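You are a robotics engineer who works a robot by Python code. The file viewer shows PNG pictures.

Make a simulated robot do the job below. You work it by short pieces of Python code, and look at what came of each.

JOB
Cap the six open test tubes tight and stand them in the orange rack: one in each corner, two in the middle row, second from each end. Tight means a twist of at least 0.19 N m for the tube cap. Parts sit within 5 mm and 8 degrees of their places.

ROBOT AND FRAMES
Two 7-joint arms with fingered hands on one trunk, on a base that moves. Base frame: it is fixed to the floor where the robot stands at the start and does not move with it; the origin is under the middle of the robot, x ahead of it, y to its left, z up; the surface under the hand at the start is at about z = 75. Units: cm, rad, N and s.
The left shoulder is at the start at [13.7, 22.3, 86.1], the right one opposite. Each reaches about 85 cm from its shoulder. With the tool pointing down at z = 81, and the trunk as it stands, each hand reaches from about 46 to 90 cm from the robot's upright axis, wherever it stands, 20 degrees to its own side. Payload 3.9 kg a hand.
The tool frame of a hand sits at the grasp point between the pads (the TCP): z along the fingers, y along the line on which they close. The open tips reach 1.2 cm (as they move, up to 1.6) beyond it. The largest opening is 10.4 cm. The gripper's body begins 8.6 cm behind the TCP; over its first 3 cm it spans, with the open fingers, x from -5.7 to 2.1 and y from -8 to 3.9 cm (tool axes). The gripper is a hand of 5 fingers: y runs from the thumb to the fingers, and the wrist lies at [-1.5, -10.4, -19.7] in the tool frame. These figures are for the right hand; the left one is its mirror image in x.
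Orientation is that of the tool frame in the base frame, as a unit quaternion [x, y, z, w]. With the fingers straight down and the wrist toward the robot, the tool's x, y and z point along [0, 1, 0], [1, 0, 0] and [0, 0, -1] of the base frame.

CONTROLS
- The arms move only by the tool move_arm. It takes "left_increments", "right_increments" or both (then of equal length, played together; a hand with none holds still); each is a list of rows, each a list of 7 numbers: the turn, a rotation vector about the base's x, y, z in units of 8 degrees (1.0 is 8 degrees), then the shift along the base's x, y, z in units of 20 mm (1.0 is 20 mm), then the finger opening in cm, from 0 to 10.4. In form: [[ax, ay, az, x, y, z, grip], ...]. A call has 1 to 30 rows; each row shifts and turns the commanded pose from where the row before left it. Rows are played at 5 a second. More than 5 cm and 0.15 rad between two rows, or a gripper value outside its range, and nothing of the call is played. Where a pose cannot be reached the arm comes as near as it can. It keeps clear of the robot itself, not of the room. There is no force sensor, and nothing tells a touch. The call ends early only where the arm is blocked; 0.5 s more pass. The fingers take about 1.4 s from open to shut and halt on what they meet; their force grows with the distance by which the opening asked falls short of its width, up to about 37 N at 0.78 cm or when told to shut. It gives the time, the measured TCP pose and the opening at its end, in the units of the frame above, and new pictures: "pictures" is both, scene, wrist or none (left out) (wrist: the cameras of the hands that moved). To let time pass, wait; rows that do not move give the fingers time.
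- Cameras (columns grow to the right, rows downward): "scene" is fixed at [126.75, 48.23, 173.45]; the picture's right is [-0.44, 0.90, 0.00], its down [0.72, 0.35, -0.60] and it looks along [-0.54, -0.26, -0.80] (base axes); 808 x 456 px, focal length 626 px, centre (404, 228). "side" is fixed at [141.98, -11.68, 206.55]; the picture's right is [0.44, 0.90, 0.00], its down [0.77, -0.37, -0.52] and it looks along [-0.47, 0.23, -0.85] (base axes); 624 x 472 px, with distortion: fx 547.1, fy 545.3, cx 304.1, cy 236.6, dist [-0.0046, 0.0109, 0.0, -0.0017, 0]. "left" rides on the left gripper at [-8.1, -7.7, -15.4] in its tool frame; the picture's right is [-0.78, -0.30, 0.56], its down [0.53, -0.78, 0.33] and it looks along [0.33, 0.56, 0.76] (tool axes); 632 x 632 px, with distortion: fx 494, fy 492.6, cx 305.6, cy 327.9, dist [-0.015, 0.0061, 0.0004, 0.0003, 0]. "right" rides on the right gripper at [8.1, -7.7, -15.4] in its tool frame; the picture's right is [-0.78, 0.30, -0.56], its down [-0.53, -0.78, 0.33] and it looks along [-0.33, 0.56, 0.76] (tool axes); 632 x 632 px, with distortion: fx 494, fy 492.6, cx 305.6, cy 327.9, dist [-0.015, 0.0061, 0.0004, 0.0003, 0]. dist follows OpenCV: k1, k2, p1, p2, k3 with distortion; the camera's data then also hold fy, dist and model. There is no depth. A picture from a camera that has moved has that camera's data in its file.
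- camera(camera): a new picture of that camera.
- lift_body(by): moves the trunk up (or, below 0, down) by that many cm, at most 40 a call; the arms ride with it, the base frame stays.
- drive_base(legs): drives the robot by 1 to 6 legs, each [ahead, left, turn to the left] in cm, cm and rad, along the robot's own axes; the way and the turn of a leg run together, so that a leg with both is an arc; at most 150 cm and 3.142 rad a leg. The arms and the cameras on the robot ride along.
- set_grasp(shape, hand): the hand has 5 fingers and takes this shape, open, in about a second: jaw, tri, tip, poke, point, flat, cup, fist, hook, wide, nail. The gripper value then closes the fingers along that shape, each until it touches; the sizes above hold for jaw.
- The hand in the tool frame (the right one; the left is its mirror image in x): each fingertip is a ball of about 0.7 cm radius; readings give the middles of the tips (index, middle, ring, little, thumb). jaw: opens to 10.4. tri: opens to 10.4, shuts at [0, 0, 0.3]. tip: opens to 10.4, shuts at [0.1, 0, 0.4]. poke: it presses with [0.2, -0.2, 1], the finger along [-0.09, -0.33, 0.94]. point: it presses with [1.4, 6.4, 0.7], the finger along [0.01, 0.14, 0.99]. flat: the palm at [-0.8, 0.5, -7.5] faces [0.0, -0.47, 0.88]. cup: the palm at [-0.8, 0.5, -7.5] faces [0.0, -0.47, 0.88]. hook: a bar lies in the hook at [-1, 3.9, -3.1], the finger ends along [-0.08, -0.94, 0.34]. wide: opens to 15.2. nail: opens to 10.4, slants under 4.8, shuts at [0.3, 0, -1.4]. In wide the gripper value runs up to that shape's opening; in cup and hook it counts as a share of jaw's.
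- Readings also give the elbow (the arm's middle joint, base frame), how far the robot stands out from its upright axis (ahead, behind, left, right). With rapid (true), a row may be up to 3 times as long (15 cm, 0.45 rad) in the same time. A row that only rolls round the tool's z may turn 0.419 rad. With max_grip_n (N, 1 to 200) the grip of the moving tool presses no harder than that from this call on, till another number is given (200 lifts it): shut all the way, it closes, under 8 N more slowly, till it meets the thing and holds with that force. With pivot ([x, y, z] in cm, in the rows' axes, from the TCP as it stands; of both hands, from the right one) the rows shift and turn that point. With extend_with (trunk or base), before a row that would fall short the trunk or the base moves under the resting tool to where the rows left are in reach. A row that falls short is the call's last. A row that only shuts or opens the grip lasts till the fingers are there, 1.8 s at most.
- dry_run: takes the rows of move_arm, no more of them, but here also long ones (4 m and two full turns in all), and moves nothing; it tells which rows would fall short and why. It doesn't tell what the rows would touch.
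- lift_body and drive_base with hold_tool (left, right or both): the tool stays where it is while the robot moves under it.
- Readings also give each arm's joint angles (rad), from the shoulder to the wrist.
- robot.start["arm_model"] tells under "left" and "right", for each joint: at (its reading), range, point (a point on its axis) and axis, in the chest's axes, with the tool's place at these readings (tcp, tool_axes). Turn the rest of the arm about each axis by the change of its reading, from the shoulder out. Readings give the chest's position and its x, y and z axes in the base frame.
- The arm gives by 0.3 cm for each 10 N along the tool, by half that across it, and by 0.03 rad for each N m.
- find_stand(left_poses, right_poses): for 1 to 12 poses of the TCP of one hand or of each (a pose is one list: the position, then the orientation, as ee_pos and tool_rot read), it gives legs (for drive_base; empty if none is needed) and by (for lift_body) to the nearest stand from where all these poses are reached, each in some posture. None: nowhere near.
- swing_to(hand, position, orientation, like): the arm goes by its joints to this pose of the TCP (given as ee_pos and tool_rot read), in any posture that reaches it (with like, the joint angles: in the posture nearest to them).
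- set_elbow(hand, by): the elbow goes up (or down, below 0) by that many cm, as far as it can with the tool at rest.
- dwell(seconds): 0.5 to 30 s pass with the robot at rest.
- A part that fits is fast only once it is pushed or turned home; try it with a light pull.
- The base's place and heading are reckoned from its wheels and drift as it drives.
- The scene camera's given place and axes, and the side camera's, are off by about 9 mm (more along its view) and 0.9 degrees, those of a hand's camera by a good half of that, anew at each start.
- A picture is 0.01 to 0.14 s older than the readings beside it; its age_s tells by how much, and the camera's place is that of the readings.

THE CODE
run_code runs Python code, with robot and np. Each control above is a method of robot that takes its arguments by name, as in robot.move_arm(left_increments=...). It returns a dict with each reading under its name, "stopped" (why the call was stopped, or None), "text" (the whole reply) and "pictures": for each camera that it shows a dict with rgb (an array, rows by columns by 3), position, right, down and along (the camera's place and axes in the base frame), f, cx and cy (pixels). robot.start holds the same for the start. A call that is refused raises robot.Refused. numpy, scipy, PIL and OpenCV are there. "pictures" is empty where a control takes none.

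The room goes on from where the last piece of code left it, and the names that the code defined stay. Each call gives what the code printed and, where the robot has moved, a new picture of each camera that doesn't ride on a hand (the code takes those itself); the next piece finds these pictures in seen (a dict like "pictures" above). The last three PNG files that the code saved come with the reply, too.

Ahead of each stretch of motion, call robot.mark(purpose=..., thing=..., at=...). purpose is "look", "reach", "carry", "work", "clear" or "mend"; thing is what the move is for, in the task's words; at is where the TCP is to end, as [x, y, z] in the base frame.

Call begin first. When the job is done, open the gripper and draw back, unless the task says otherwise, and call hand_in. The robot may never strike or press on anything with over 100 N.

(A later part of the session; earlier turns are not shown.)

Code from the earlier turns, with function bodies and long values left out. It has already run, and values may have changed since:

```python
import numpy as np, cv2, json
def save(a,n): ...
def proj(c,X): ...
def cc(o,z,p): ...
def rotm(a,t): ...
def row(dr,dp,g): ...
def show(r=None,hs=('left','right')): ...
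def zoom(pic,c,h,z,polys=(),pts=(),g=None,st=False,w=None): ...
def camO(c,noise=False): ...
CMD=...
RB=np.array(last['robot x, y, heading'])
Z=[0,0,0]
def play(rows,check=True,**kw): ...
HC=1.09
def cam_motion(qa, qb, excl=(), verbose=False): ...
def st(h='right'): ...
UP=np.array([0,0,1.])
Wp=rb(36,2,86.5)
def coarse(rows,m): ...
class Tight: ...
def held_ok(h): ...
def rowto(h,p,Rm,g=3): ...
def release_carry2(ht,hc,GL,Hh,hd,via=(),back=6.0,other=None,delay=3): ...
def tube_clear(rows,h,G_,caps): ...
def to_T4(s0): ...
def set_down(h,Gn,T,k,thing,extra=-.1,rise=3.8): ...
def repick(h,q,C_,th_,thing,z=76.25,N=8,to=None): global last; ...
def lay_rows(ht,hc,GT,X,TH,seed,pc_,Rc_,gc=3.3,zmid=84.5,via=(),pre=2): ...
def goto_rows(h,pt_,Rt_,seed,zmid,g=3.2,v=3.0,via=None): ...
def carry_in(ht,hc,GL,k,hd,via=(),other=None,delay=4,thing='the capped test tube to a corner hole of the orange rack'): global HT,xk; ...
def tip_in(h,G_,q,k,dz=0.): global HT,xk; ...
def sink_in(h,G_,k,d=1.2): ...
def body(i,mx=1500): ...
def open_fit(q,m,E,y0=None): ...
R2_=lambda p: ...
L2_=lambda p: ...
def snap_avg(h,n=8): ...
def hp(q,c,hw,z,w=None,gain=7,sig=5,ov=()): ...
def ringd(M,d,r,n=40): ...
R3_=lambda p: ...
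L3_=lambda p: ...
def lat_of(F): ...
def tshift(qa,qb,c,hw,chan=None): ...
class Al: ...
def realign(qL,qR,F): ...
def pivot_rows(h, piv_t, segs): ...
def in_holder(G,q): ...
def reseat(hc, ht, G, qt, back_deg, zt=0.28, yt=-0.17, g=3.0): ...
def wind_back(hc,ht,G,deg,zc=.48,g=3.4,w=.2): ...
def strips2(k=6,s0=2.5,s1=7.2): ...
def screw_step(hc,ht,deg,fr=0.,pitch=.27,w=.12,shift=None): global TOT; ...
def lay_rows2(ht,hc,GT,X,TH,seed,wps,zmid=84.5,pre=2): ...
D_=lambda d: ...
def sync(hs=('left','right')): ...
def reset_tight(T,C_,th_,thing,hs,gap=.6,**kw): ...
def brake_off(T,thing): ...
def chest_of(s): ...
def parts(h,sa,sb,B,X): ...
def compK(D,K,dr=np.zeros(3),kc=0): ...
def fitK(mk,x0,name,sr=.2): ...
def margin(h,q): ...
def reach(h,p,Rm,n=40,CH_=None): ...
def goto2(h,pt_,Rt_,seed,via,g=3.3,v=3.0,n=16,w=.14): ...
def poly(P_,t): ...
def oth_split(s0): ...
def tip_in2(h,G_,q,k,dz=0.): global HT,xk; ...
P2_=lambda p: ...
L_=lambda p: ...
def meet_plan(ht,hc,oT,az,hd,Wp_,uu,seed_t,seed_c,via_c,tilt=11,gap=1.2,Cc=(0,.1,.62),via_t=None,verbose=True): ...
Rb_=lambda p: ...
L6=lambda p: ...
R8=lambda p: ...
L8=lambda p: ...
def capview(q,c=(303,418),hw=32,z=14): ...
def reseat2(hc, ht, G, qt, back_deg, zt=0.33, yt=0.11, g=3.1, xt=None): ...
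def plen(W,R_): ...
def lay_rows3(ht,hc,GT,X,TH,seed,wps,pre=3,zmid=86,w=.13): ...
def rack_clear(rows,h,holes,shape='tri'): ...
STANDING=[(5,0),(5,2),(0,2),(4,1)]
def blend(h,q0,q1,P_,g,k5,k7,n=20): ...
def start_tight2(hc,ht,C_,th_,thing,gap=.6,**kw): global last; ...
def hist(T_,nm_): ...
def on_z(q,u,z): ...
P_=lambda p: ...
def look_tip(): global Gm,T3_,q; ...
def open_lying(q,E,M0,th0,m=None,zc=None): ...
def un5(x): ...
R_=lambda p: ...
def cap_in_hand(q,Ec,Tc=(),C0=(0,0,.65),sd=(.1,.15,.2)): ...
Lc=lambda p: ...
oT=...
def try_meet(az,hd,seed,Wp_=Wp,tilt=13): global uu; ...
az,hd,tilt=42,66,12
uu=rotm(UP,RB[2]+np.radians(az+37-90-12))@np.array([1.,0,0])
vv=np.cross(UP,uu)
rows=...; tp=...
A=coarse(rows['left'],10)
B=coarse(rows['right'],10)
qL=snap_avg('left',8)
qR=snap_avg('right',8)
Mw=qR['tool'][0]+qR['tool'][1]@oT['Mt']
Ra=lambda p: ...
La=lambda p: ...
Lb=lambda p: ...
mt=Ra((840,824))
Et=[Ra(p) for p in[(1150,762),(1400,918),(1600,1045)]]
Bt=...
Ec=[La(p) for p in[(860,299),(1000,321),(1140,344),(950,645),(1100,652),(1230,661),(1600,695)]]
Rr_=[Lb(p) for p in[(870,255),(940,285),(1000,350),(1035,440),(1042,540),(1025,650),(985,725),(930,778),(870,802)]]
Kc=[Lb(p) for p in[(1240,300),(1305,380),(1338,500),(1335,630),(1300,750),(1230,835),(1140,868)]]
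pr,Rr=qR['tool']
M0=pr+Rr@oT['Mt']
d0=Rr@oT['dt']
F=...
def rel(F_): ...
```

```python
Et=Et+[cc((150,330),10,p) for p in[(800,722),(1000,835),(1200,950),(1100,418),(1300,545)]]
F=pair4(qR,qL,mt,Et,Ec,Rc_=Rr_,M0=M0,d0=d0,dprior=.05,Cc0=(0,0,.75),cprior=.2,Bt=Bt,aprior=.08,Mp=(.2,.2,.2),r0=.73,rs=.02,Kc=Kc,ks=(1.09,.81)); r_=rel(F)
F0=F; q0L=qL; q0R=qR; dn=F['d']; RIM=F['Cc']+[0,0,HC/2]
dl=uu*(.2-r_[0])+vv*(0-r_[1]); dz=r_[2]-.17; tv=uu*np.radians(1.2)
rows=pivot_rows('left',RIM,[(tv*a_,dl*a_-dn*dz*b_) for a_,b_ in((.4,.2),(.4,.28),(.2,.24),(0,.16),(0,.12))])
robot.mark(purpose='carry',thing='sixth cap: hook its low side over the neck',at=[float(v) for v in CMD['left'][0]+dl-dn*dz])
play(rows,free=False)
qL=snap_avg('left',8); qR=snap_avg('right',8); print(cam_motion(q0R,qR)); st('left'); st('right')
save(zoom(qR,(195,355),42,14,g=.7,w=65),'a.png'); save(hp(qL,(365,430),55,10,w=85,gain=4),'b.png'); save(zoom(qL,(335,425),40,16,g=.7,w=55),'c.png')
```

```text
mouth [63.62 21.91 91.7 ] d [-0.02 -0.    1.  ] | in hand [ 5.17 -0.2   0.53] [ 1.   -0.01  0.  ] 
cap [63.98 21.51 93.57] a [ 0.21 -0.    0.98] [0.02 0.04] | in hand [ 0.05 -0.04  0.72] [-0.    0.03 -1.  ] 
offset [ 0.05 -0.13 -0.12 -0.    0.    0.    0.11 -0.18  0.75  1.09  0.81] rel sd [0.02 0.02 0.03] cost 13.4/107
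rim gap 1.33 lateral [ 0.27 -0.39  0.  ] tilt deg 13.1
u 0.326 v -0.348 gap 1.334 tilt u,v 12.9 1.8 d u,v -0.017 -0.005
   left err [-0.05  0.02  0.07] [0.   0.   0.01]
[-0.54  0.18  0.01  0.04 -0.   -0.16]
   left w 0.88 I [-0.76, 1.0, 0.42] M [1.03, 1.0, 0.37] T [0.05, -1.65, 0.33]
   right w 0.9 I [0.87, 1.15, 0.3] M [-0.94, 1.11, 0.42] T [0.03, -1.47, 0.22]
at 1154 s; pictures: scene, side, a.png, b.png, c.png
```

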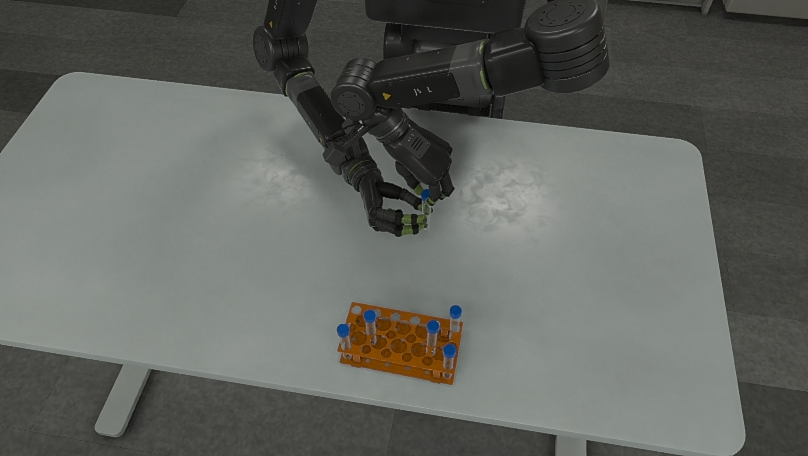

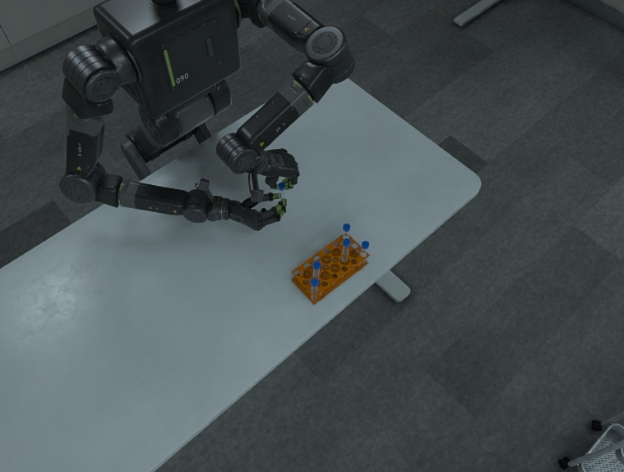

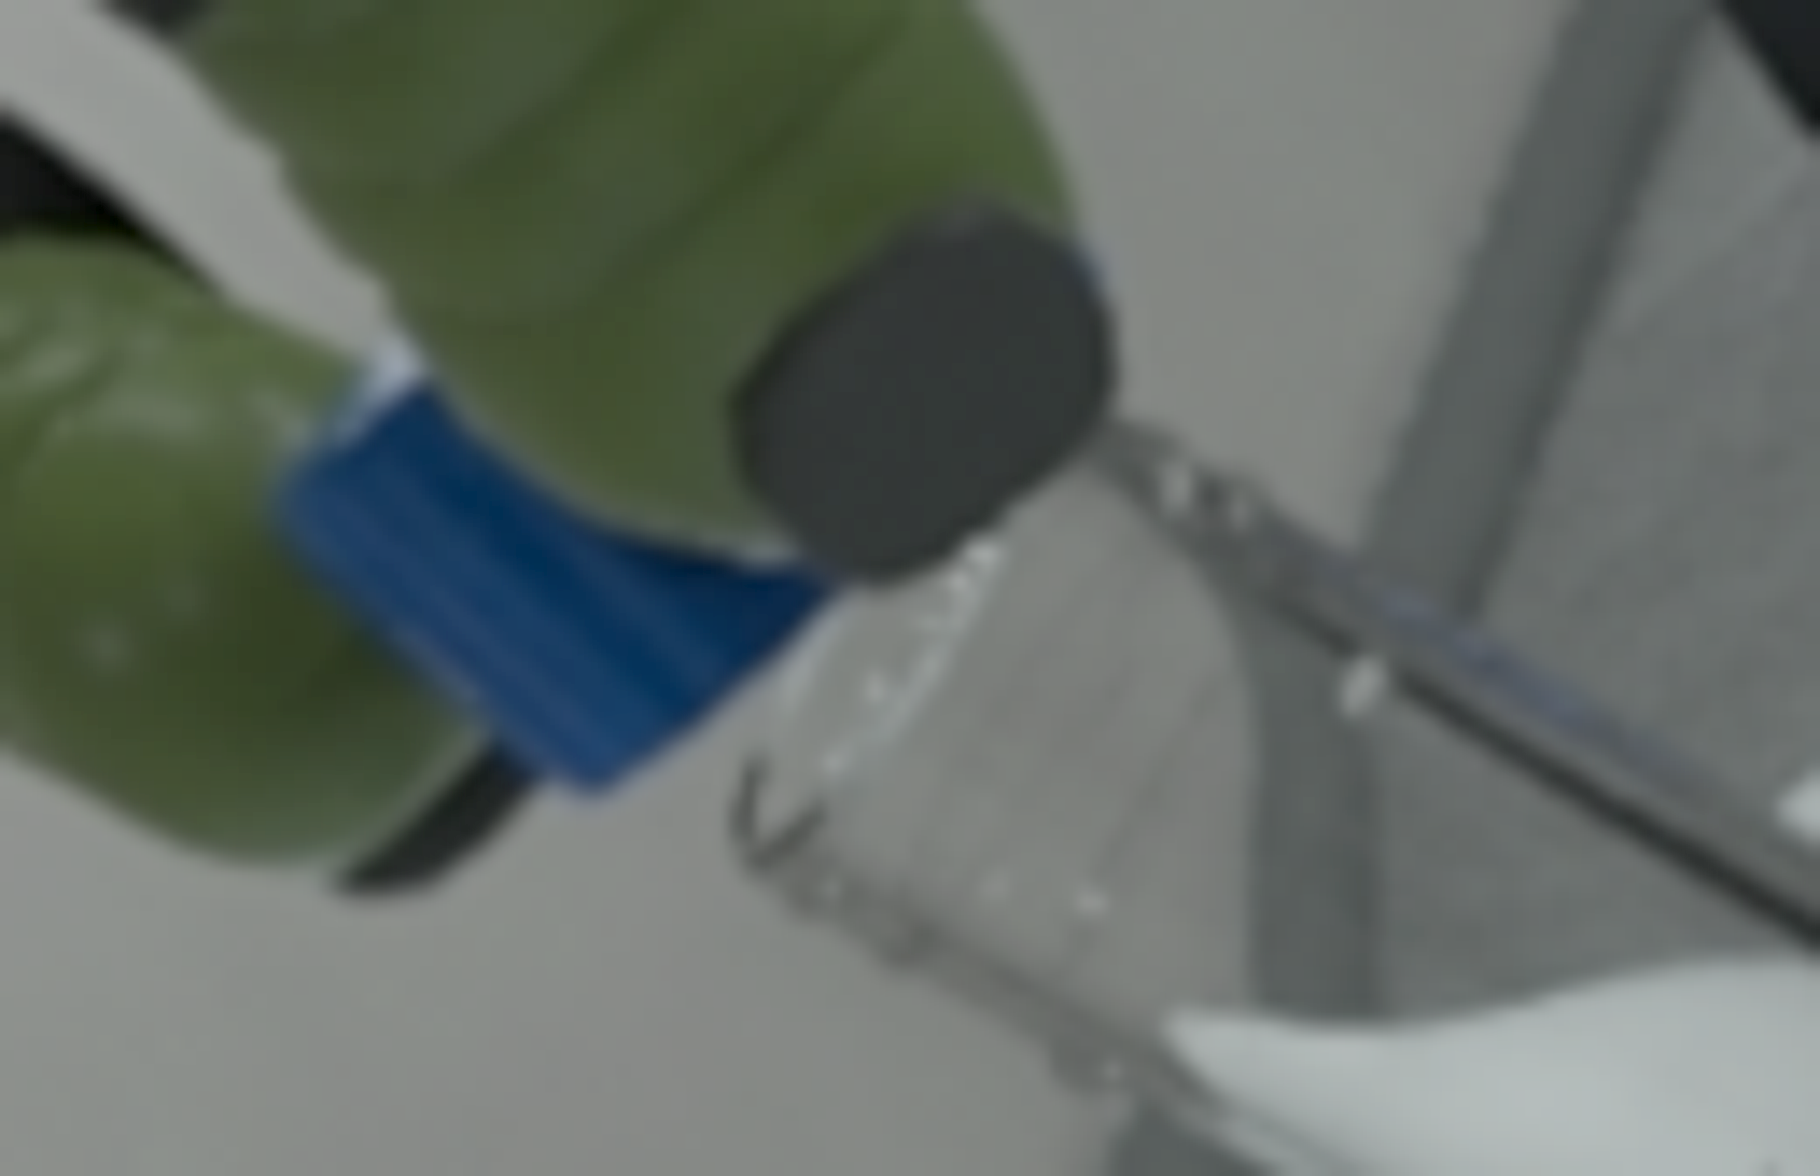

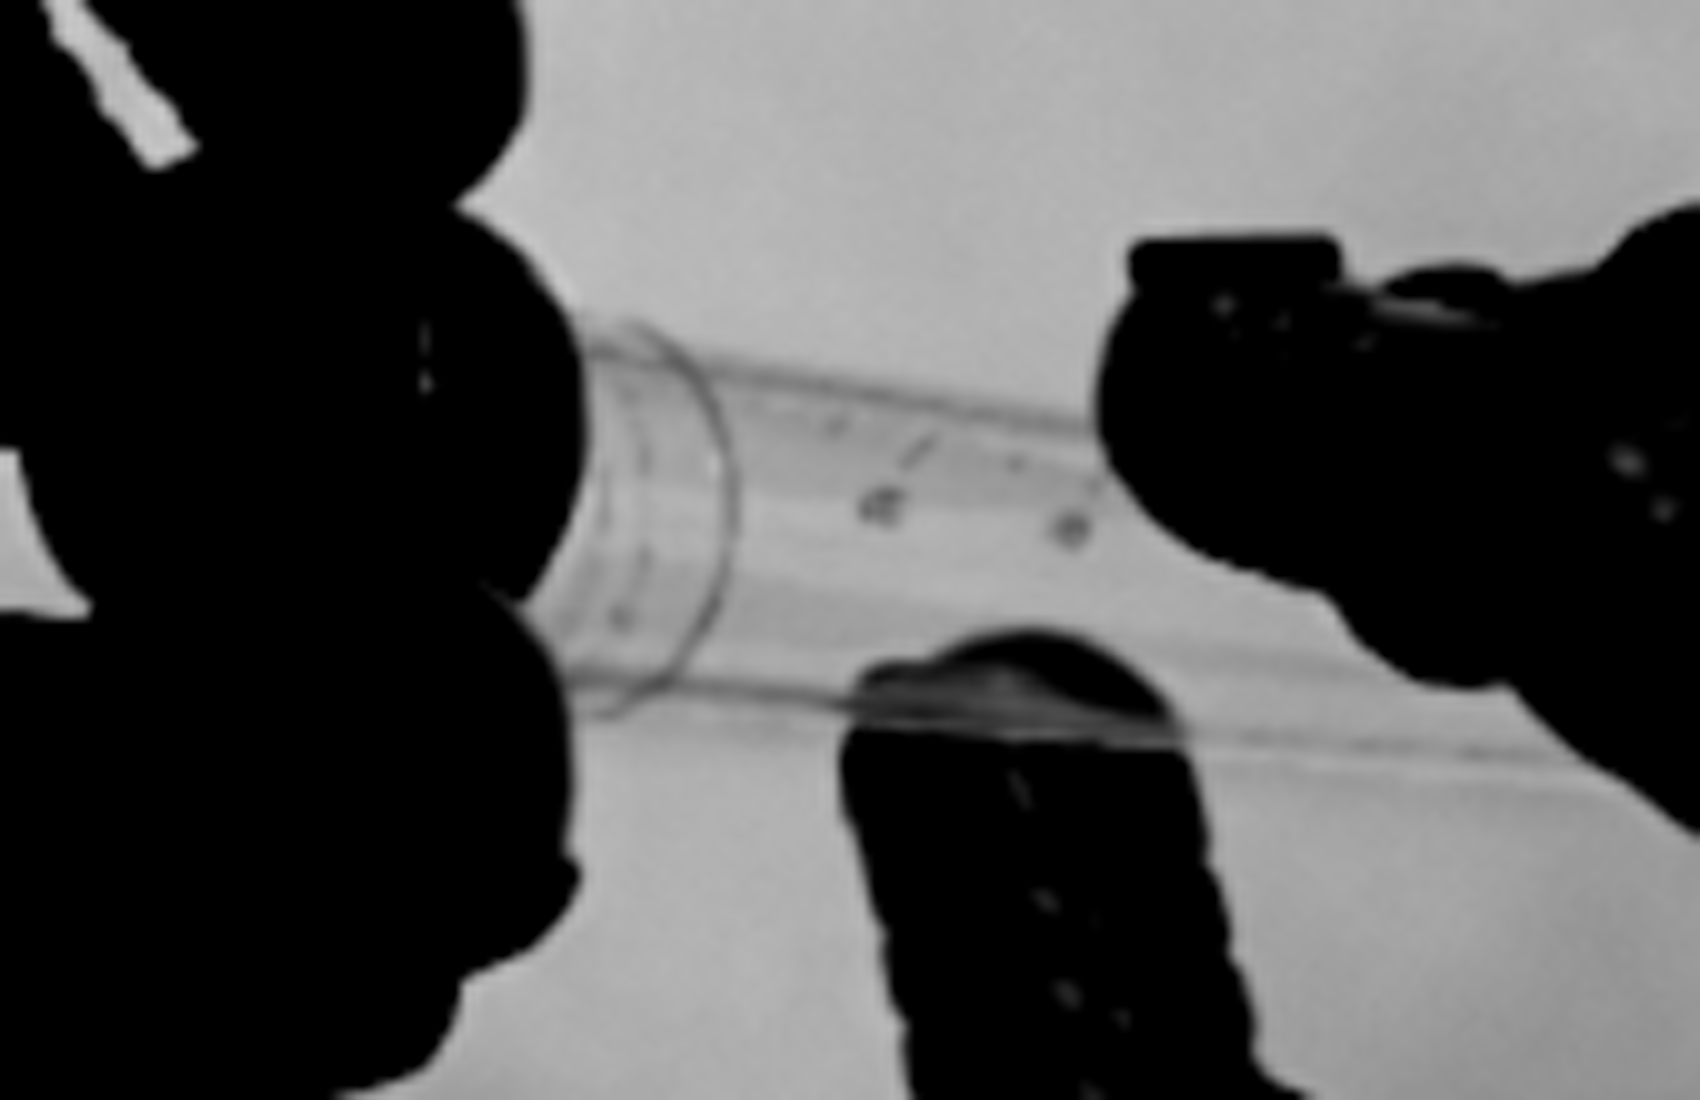

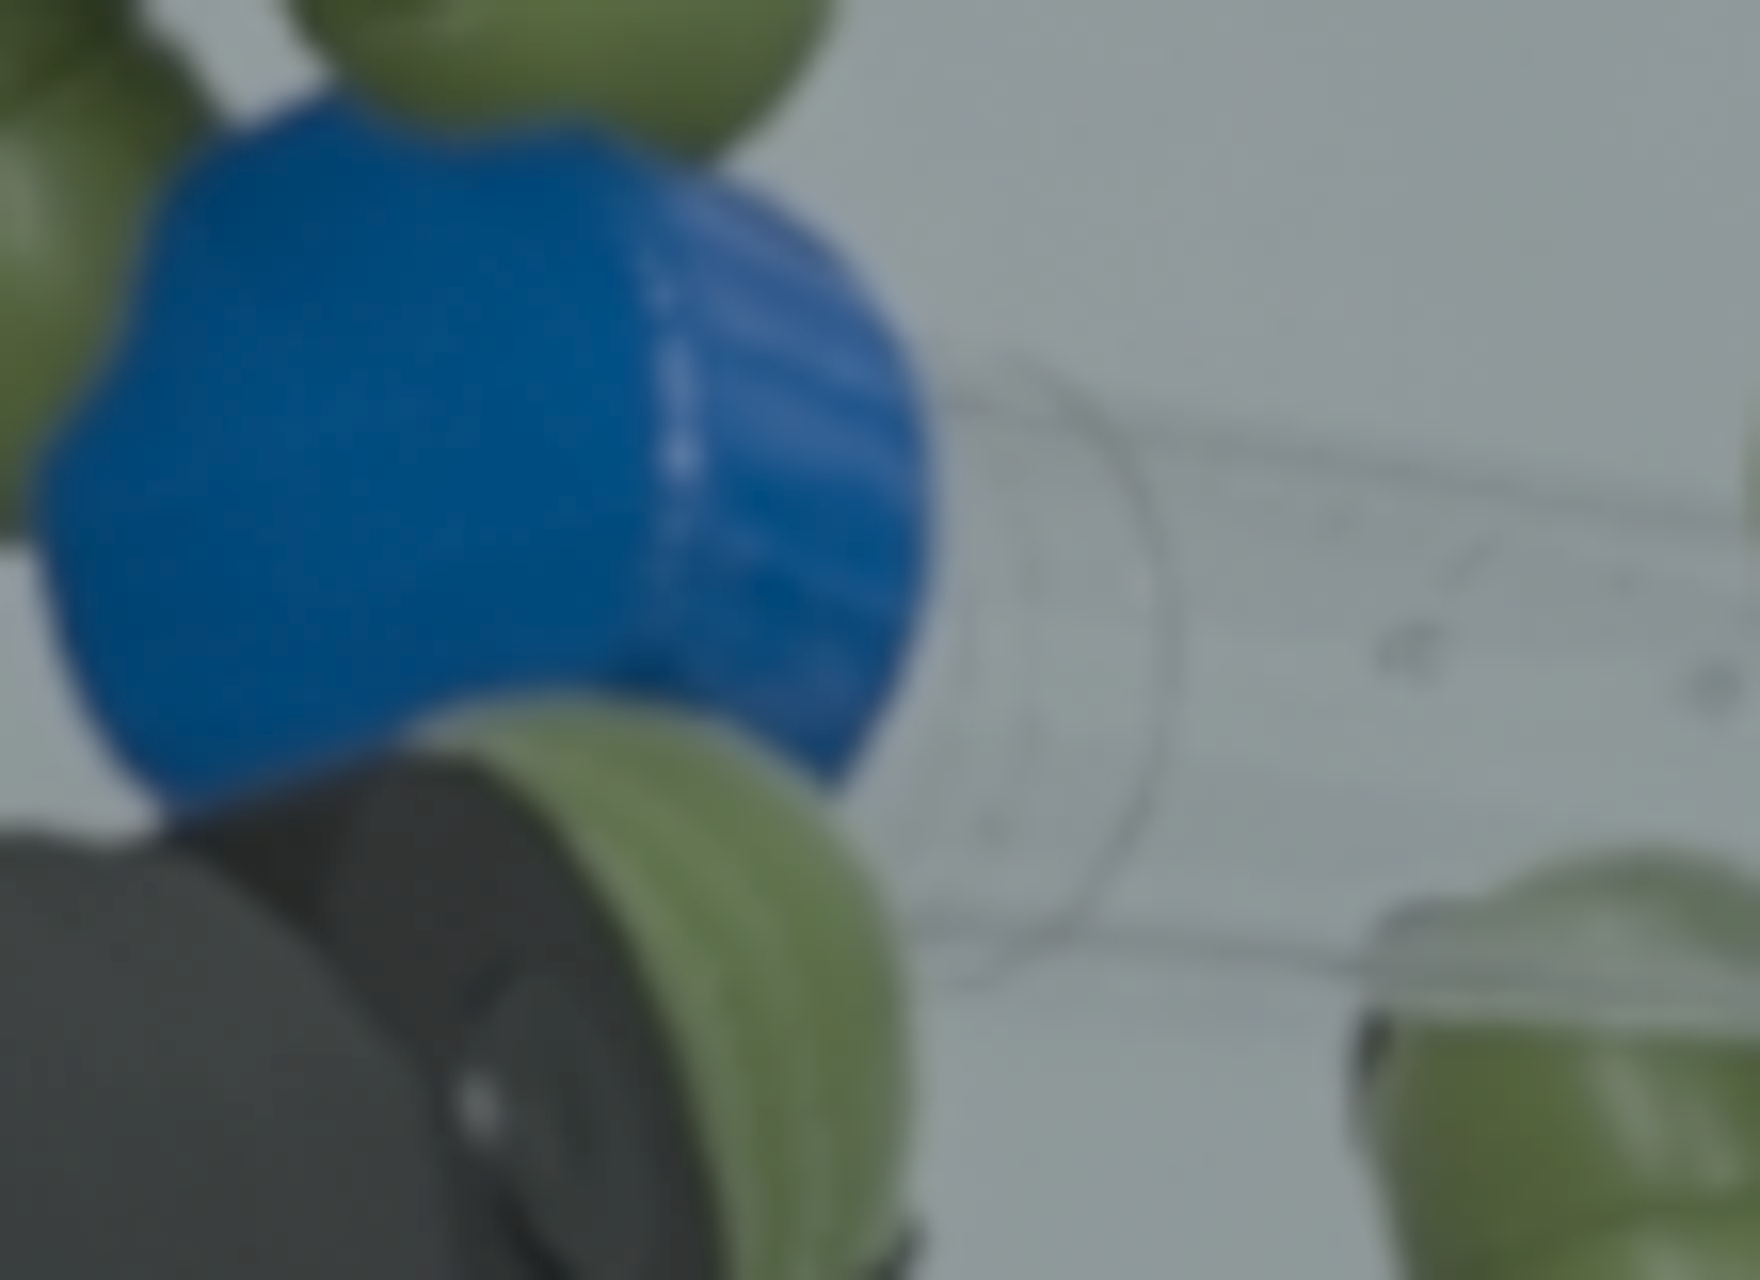

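```python
R3_=lambda p:cc((130,313),14,p)
Bt2=[R3_(p) for p in[(272,497),(340,570),(430,665),(520,757),(590,797),(622,786),(720,705),(830,605),(1106,278),(1090,250),(350,385),(310,435)]]
Ec2=[La(p) for p in[(750,361),(900,386),(1070,414),(880,727),(1000,737),(1170,750),(1550,788)]]
Kc2=[Lb(p) for p in[(1020,358),(1090,405),(1140,490),(1170,600),(1172,700),(1150,810),(1100,905),(1040,958),(970,985)]]
F1=pair4(qR,qL,mt,Et,Ec2,M0=F0['M'],d0=F0['d'],dprior=.03,Cc0=F0['Cc'],cprior=.05,Bt=Bt2,aprior=.05,Mp=(.1,.1,.1),r0=.74,rs=.02,Kc=Kc2,ks=(1.09,.81)); r_=rel(F1)
```

```text
mouth [63.63 21.91 91.68] d [-0.02 -0.    1.  ] | in hand [ 5.16 -0.19  0.54] [ 1.   -0.01  0.  ] 
cap [63.92 21.99 92.45] a [ 0.21 -0.05  0.98] [0.02 0.02] | in hand [ 0.06 -0.03  0.72] [-0.  0. -1.] 
offset [ 0.01 -0.1  -0.08 -0.    0.    0.    0.04 -0.19  0.76  1.09  0.81] rel sd [0.02 0.02 0.02] cost 11.5/102
rim gap 0.23 lateral [0.18 0.11 0.  ] tilt deg 13.0
u 0.164 v 0.134 gap 0.229 tilt u,v 12.9 -0.7 d u,v -0.015 -0.005
at 1154 s; pictures: a.png
```

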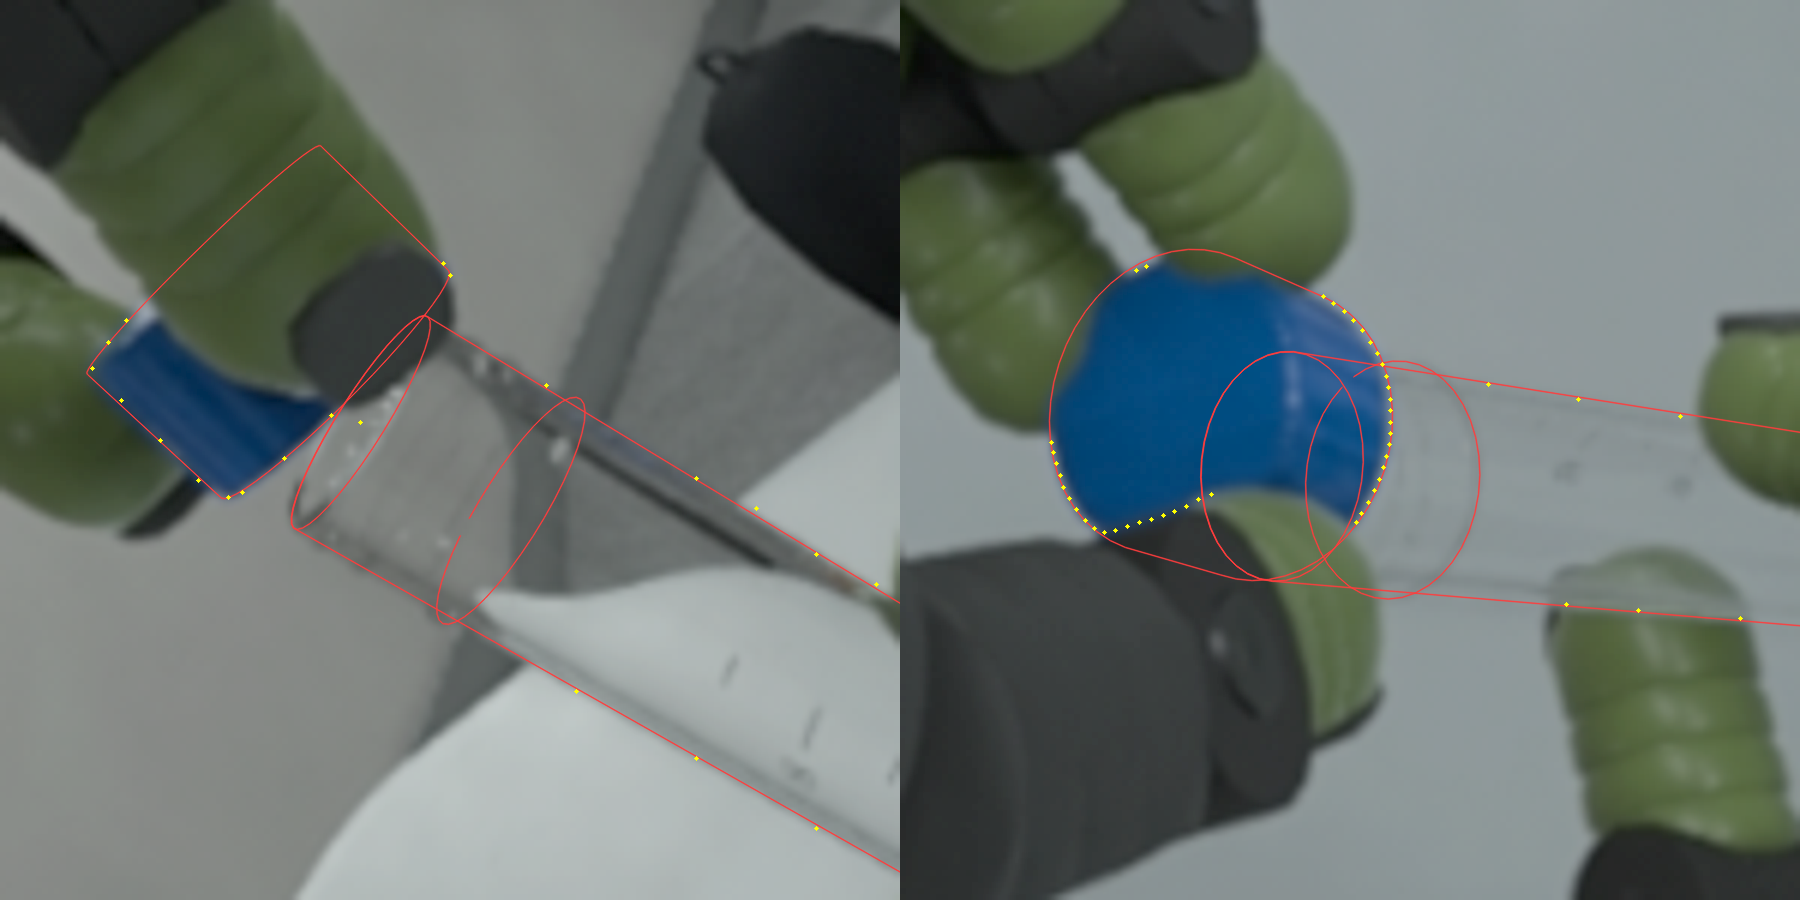

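```python
play({'left':[row(Z,-vv*.08-uu*.02-dn*.02,0),row(Z,-vv*.05-uu*.02-dn*.06,0),row(Z,-dn*.07,0)]},free=False)
qL=snap_avg('left',8); qR=snap_avg('right',8); print(cam_motion(q0R,qR)); st('left'); st('right')
save(zoom(qR,(195,355),42,14,g=.7,w=65),'a.png'); save(hp(qL,(365,430),55,10,w=85,gain=4),'b.png')
```

```text
left err [-0.07  0.05  0.  ] [0.   0.   0.01]
[-0.55  0.15  0.05 -0.03 -0.02 -0.11]
   left w 0.89 I [-0.8, 0.87, 0.41] M [1.03, 1.0, 0.37] T [0.2, -1.56, 0.26]
   right w 0.9 I [0.87, 1.15, 0.3] M [-0.94, 1.11, 0.42] T [0.03, -1.47, 0.22]
at 1155 s; pictures: scene, side, a.png, b.png
```

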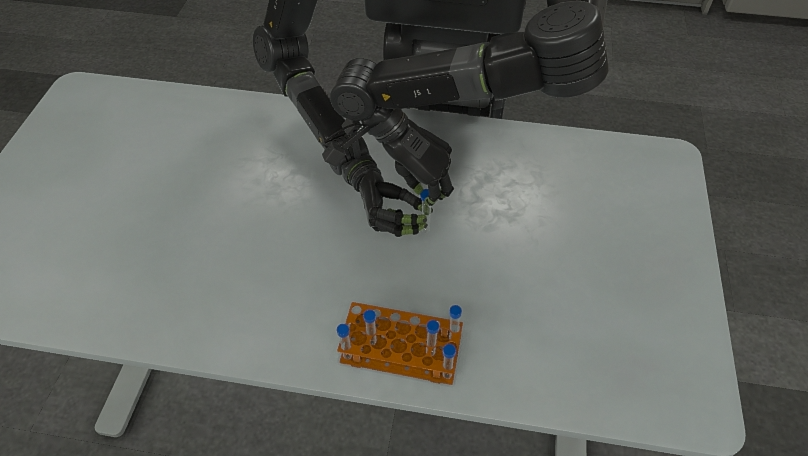

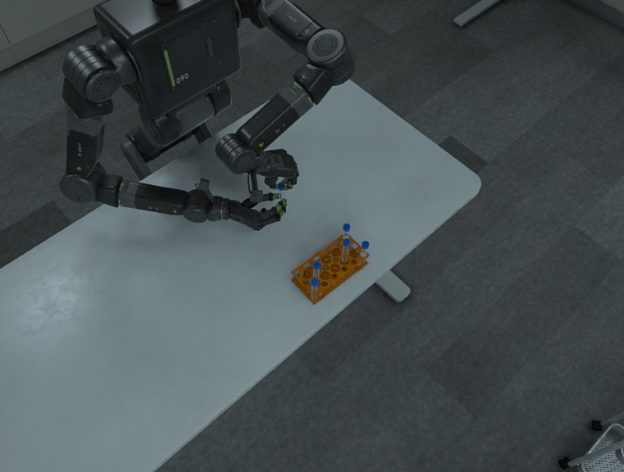

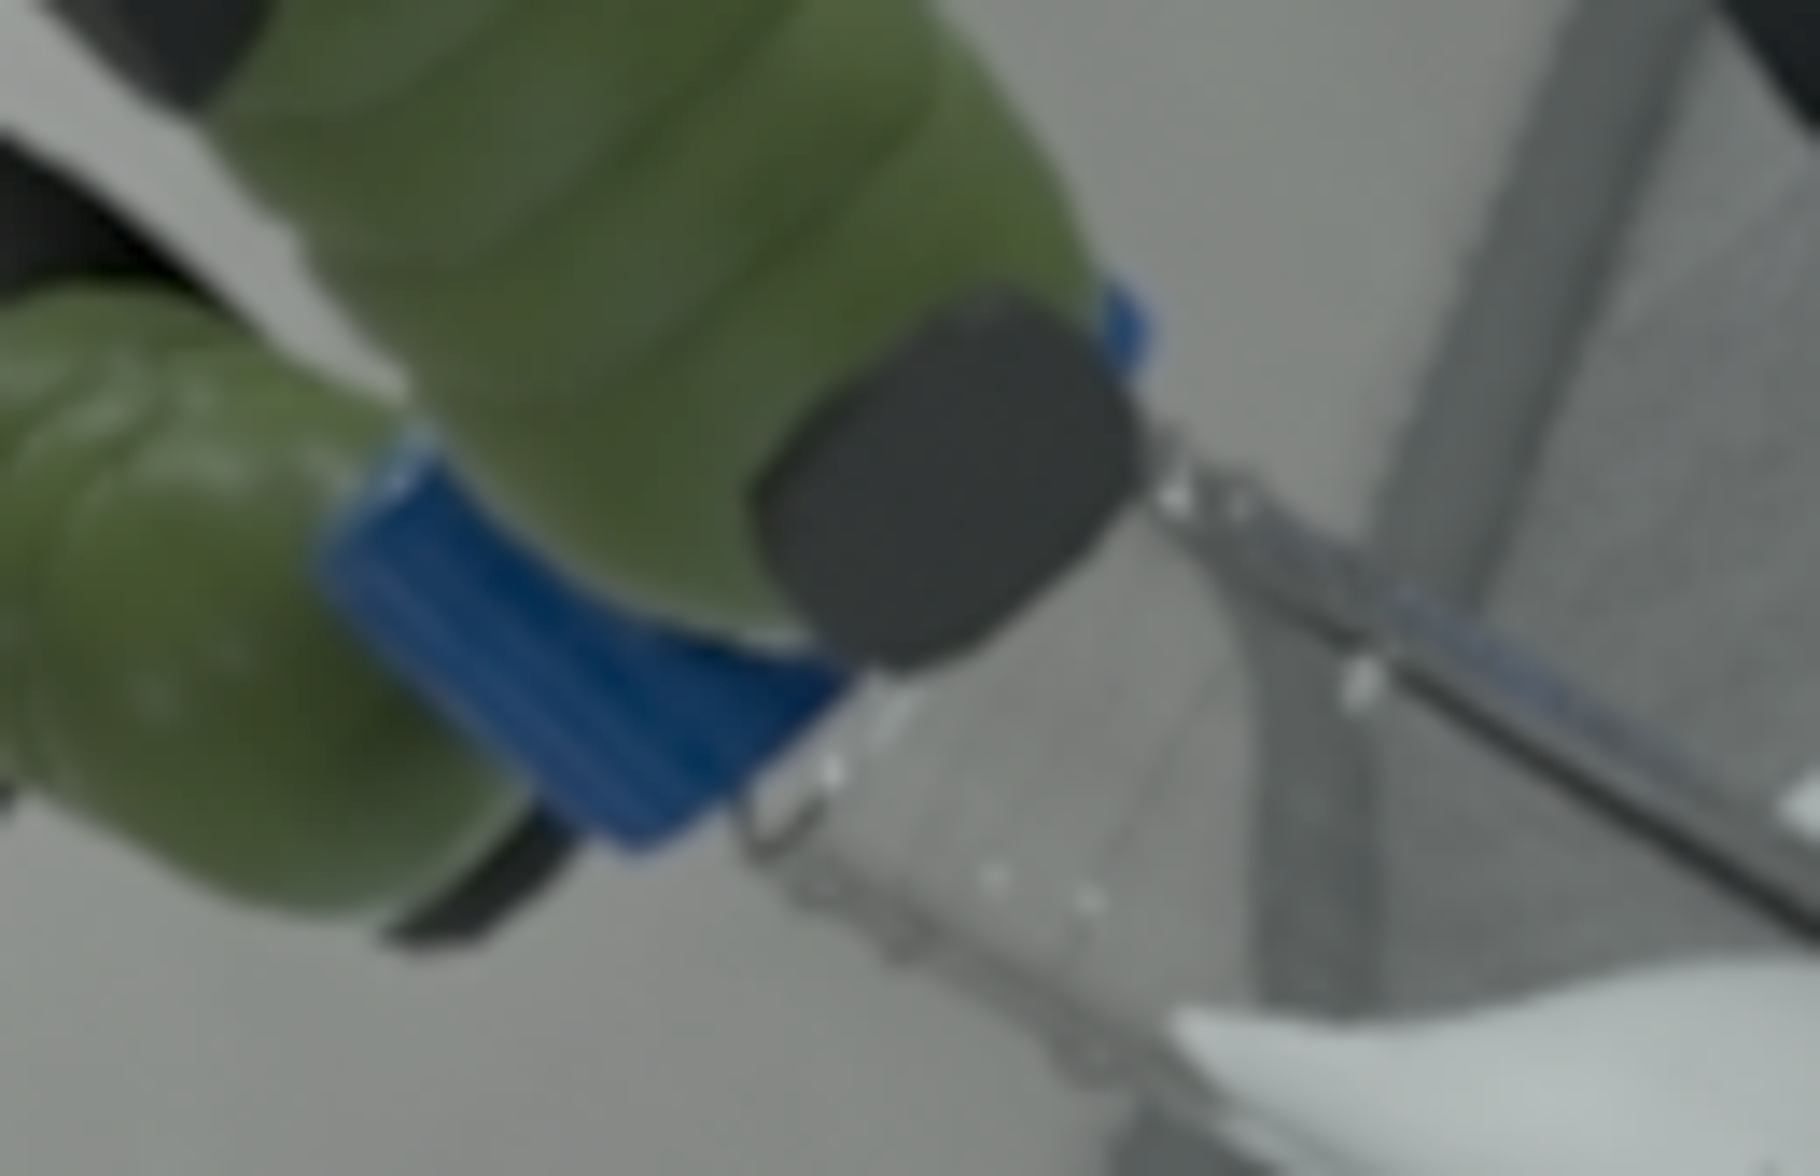

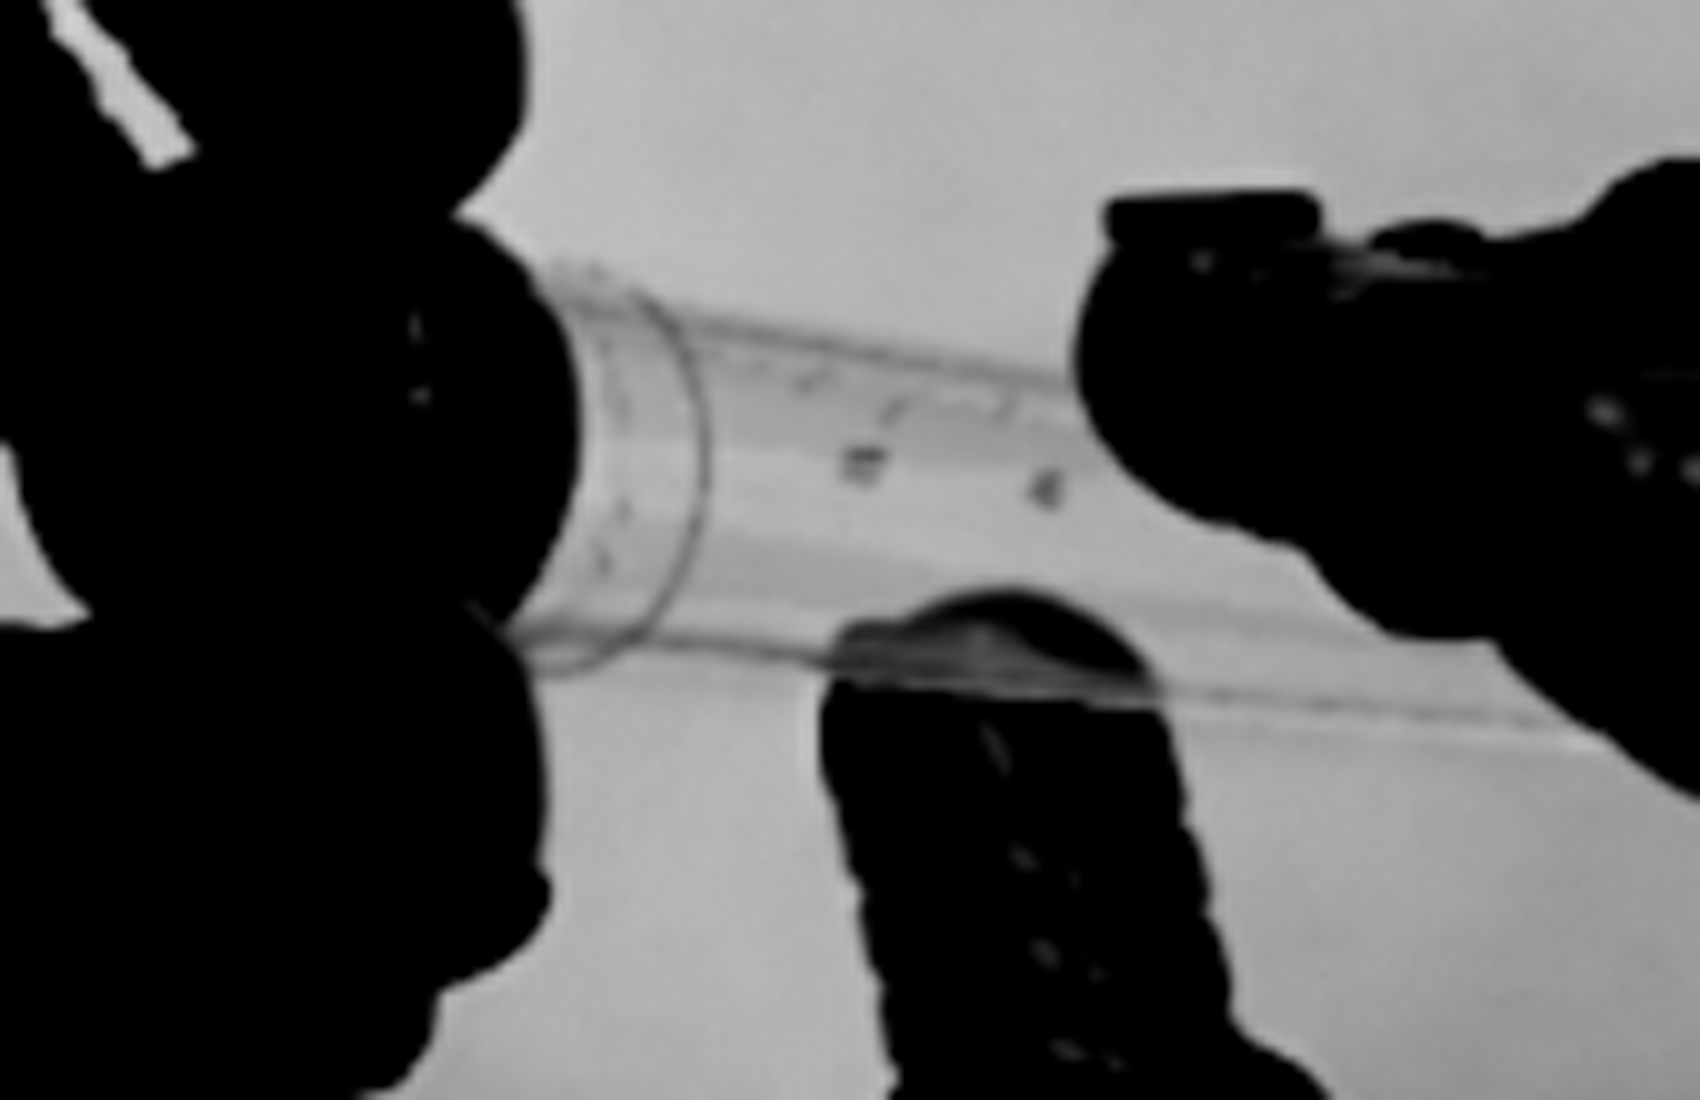

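```python
Bt3=[R3_(p) for p in[(312,555),(385,640),(470,728),(560,815),(630,857),(662,846),(760,770),(860,680),(1156,335),(1140,298),(1118,278),(385,450),(345,497)]]
Ec3=[La(p) for p in[(730,316),(880,341),(1050,371),(860,685),(980,696),(1140,711),(1520,748)]]
Kc3=[La(p) for p in[(640,290),(680,340),(702,410),(707,480),(695,550),(665,615),(620,657),(560,675)]]
F2=pair4(qR,qL,mt,Et,Ec3,M0=F0['M'],d0=F0['d'],dprior=.03,Cc0=F1['Cc'],cprior=.05,Bt=Bt3,aprior=.05,Mp=(.1,.1,.1),r0=.74,rs=.02,Kc=Kc3,ks=(1.09,.81)); r_=rel(F2)
```

```text
mouth [63.62 21.9  91.69] d [-0.02 -0.    1.  ] | in hand [ 5.16 -0.2   0.53] [ 1.   -0.01  0.  ] 
cap [63.79 21.85 92.3 ] a [ 0.21 -0.04  0.98] [0.02 0.02] | in hand [ 0.09 -0.03  0.72] [-0.    0.01 -1.  ] 
offset [-0.01 -0.09 -0.1  -0.    0.    0.    0.16 -0.19  0.76  1.09  0.81] rel sd [0.02 0.02 0.02] cost 10.8/103
rim gap 0.08 lateral [ 0.06 -0.03  0.  ] tilt deg 13.1
u 0.063 v -0.024 gap 0.080 tilt u,v 13.0 -0.1 d u,v -0.016 -0.006
at 1155 s; pictures: a.png
```

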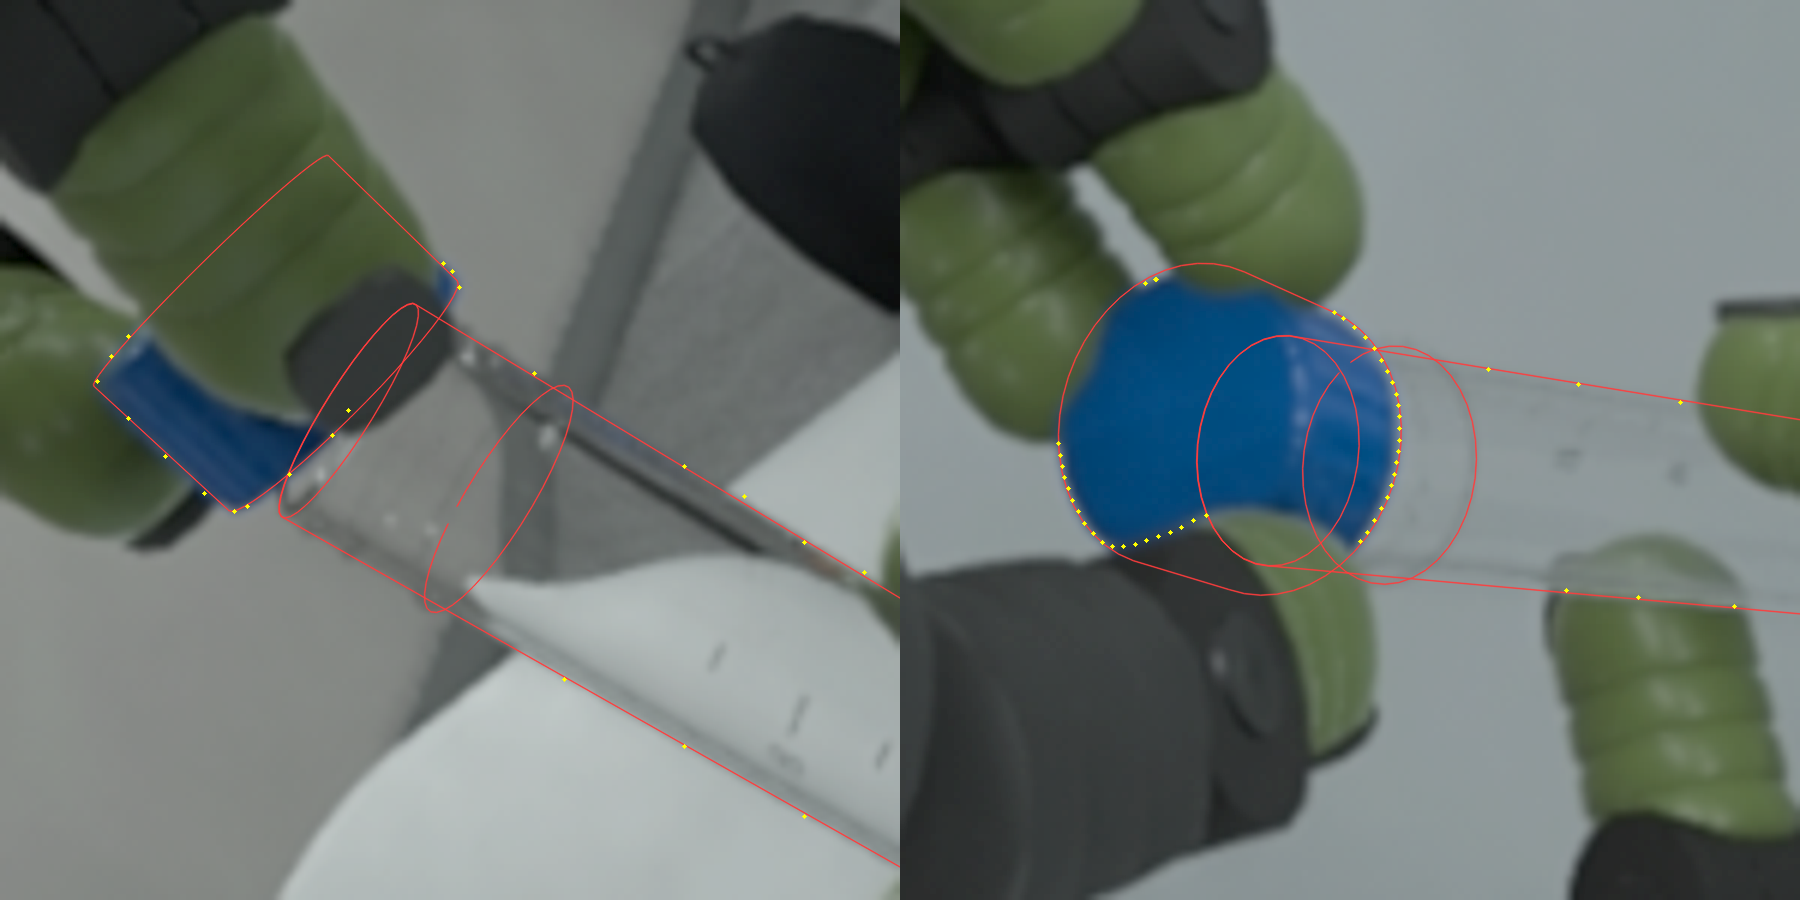

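```python
robot.mark(purpose='carry',thing='sixth cap level onto the neck',at=[float(v) for v in CMD['left'][0]-dn*.65])
play({'left':[row(Z,-uu*.05+vv*.01-dn*.01,0),row(Z,-uu*.04+vv*.01-dn*.03,0),row(Z,-dn*.06,0),row(Z,-dn*.07,0)]},free=False)
qL=snap_avg('left',8); qR=snap_avg('right',8); print(cam_motion(q0R,qR)); st('left'); st('right')
save(zoom(qR,(195,355),42,14,g=.7,w=65),'a.png'); save(hp(qL,(365,430),55,10,w=85,gain=4),'b.png')
```

```text
left err [-0.02  0.18 -0.06] [0.   0.   0.01]
[-0.56  0.08  0.05  0.07  0.03 -0.19]
   left w 0.89 I [-0.8, 0.87, 0.41] M [1.03, 1.0, 0.37] T [0.2, -1.56, 0.26]
   right w 1.1 I [0.87, 1.15, 0.3] M [-0.77, 1.13, 0.4] T [0.03, -1.47, 0.22]
at 1156 s; pictures: scene, side, a.png, b.png
```

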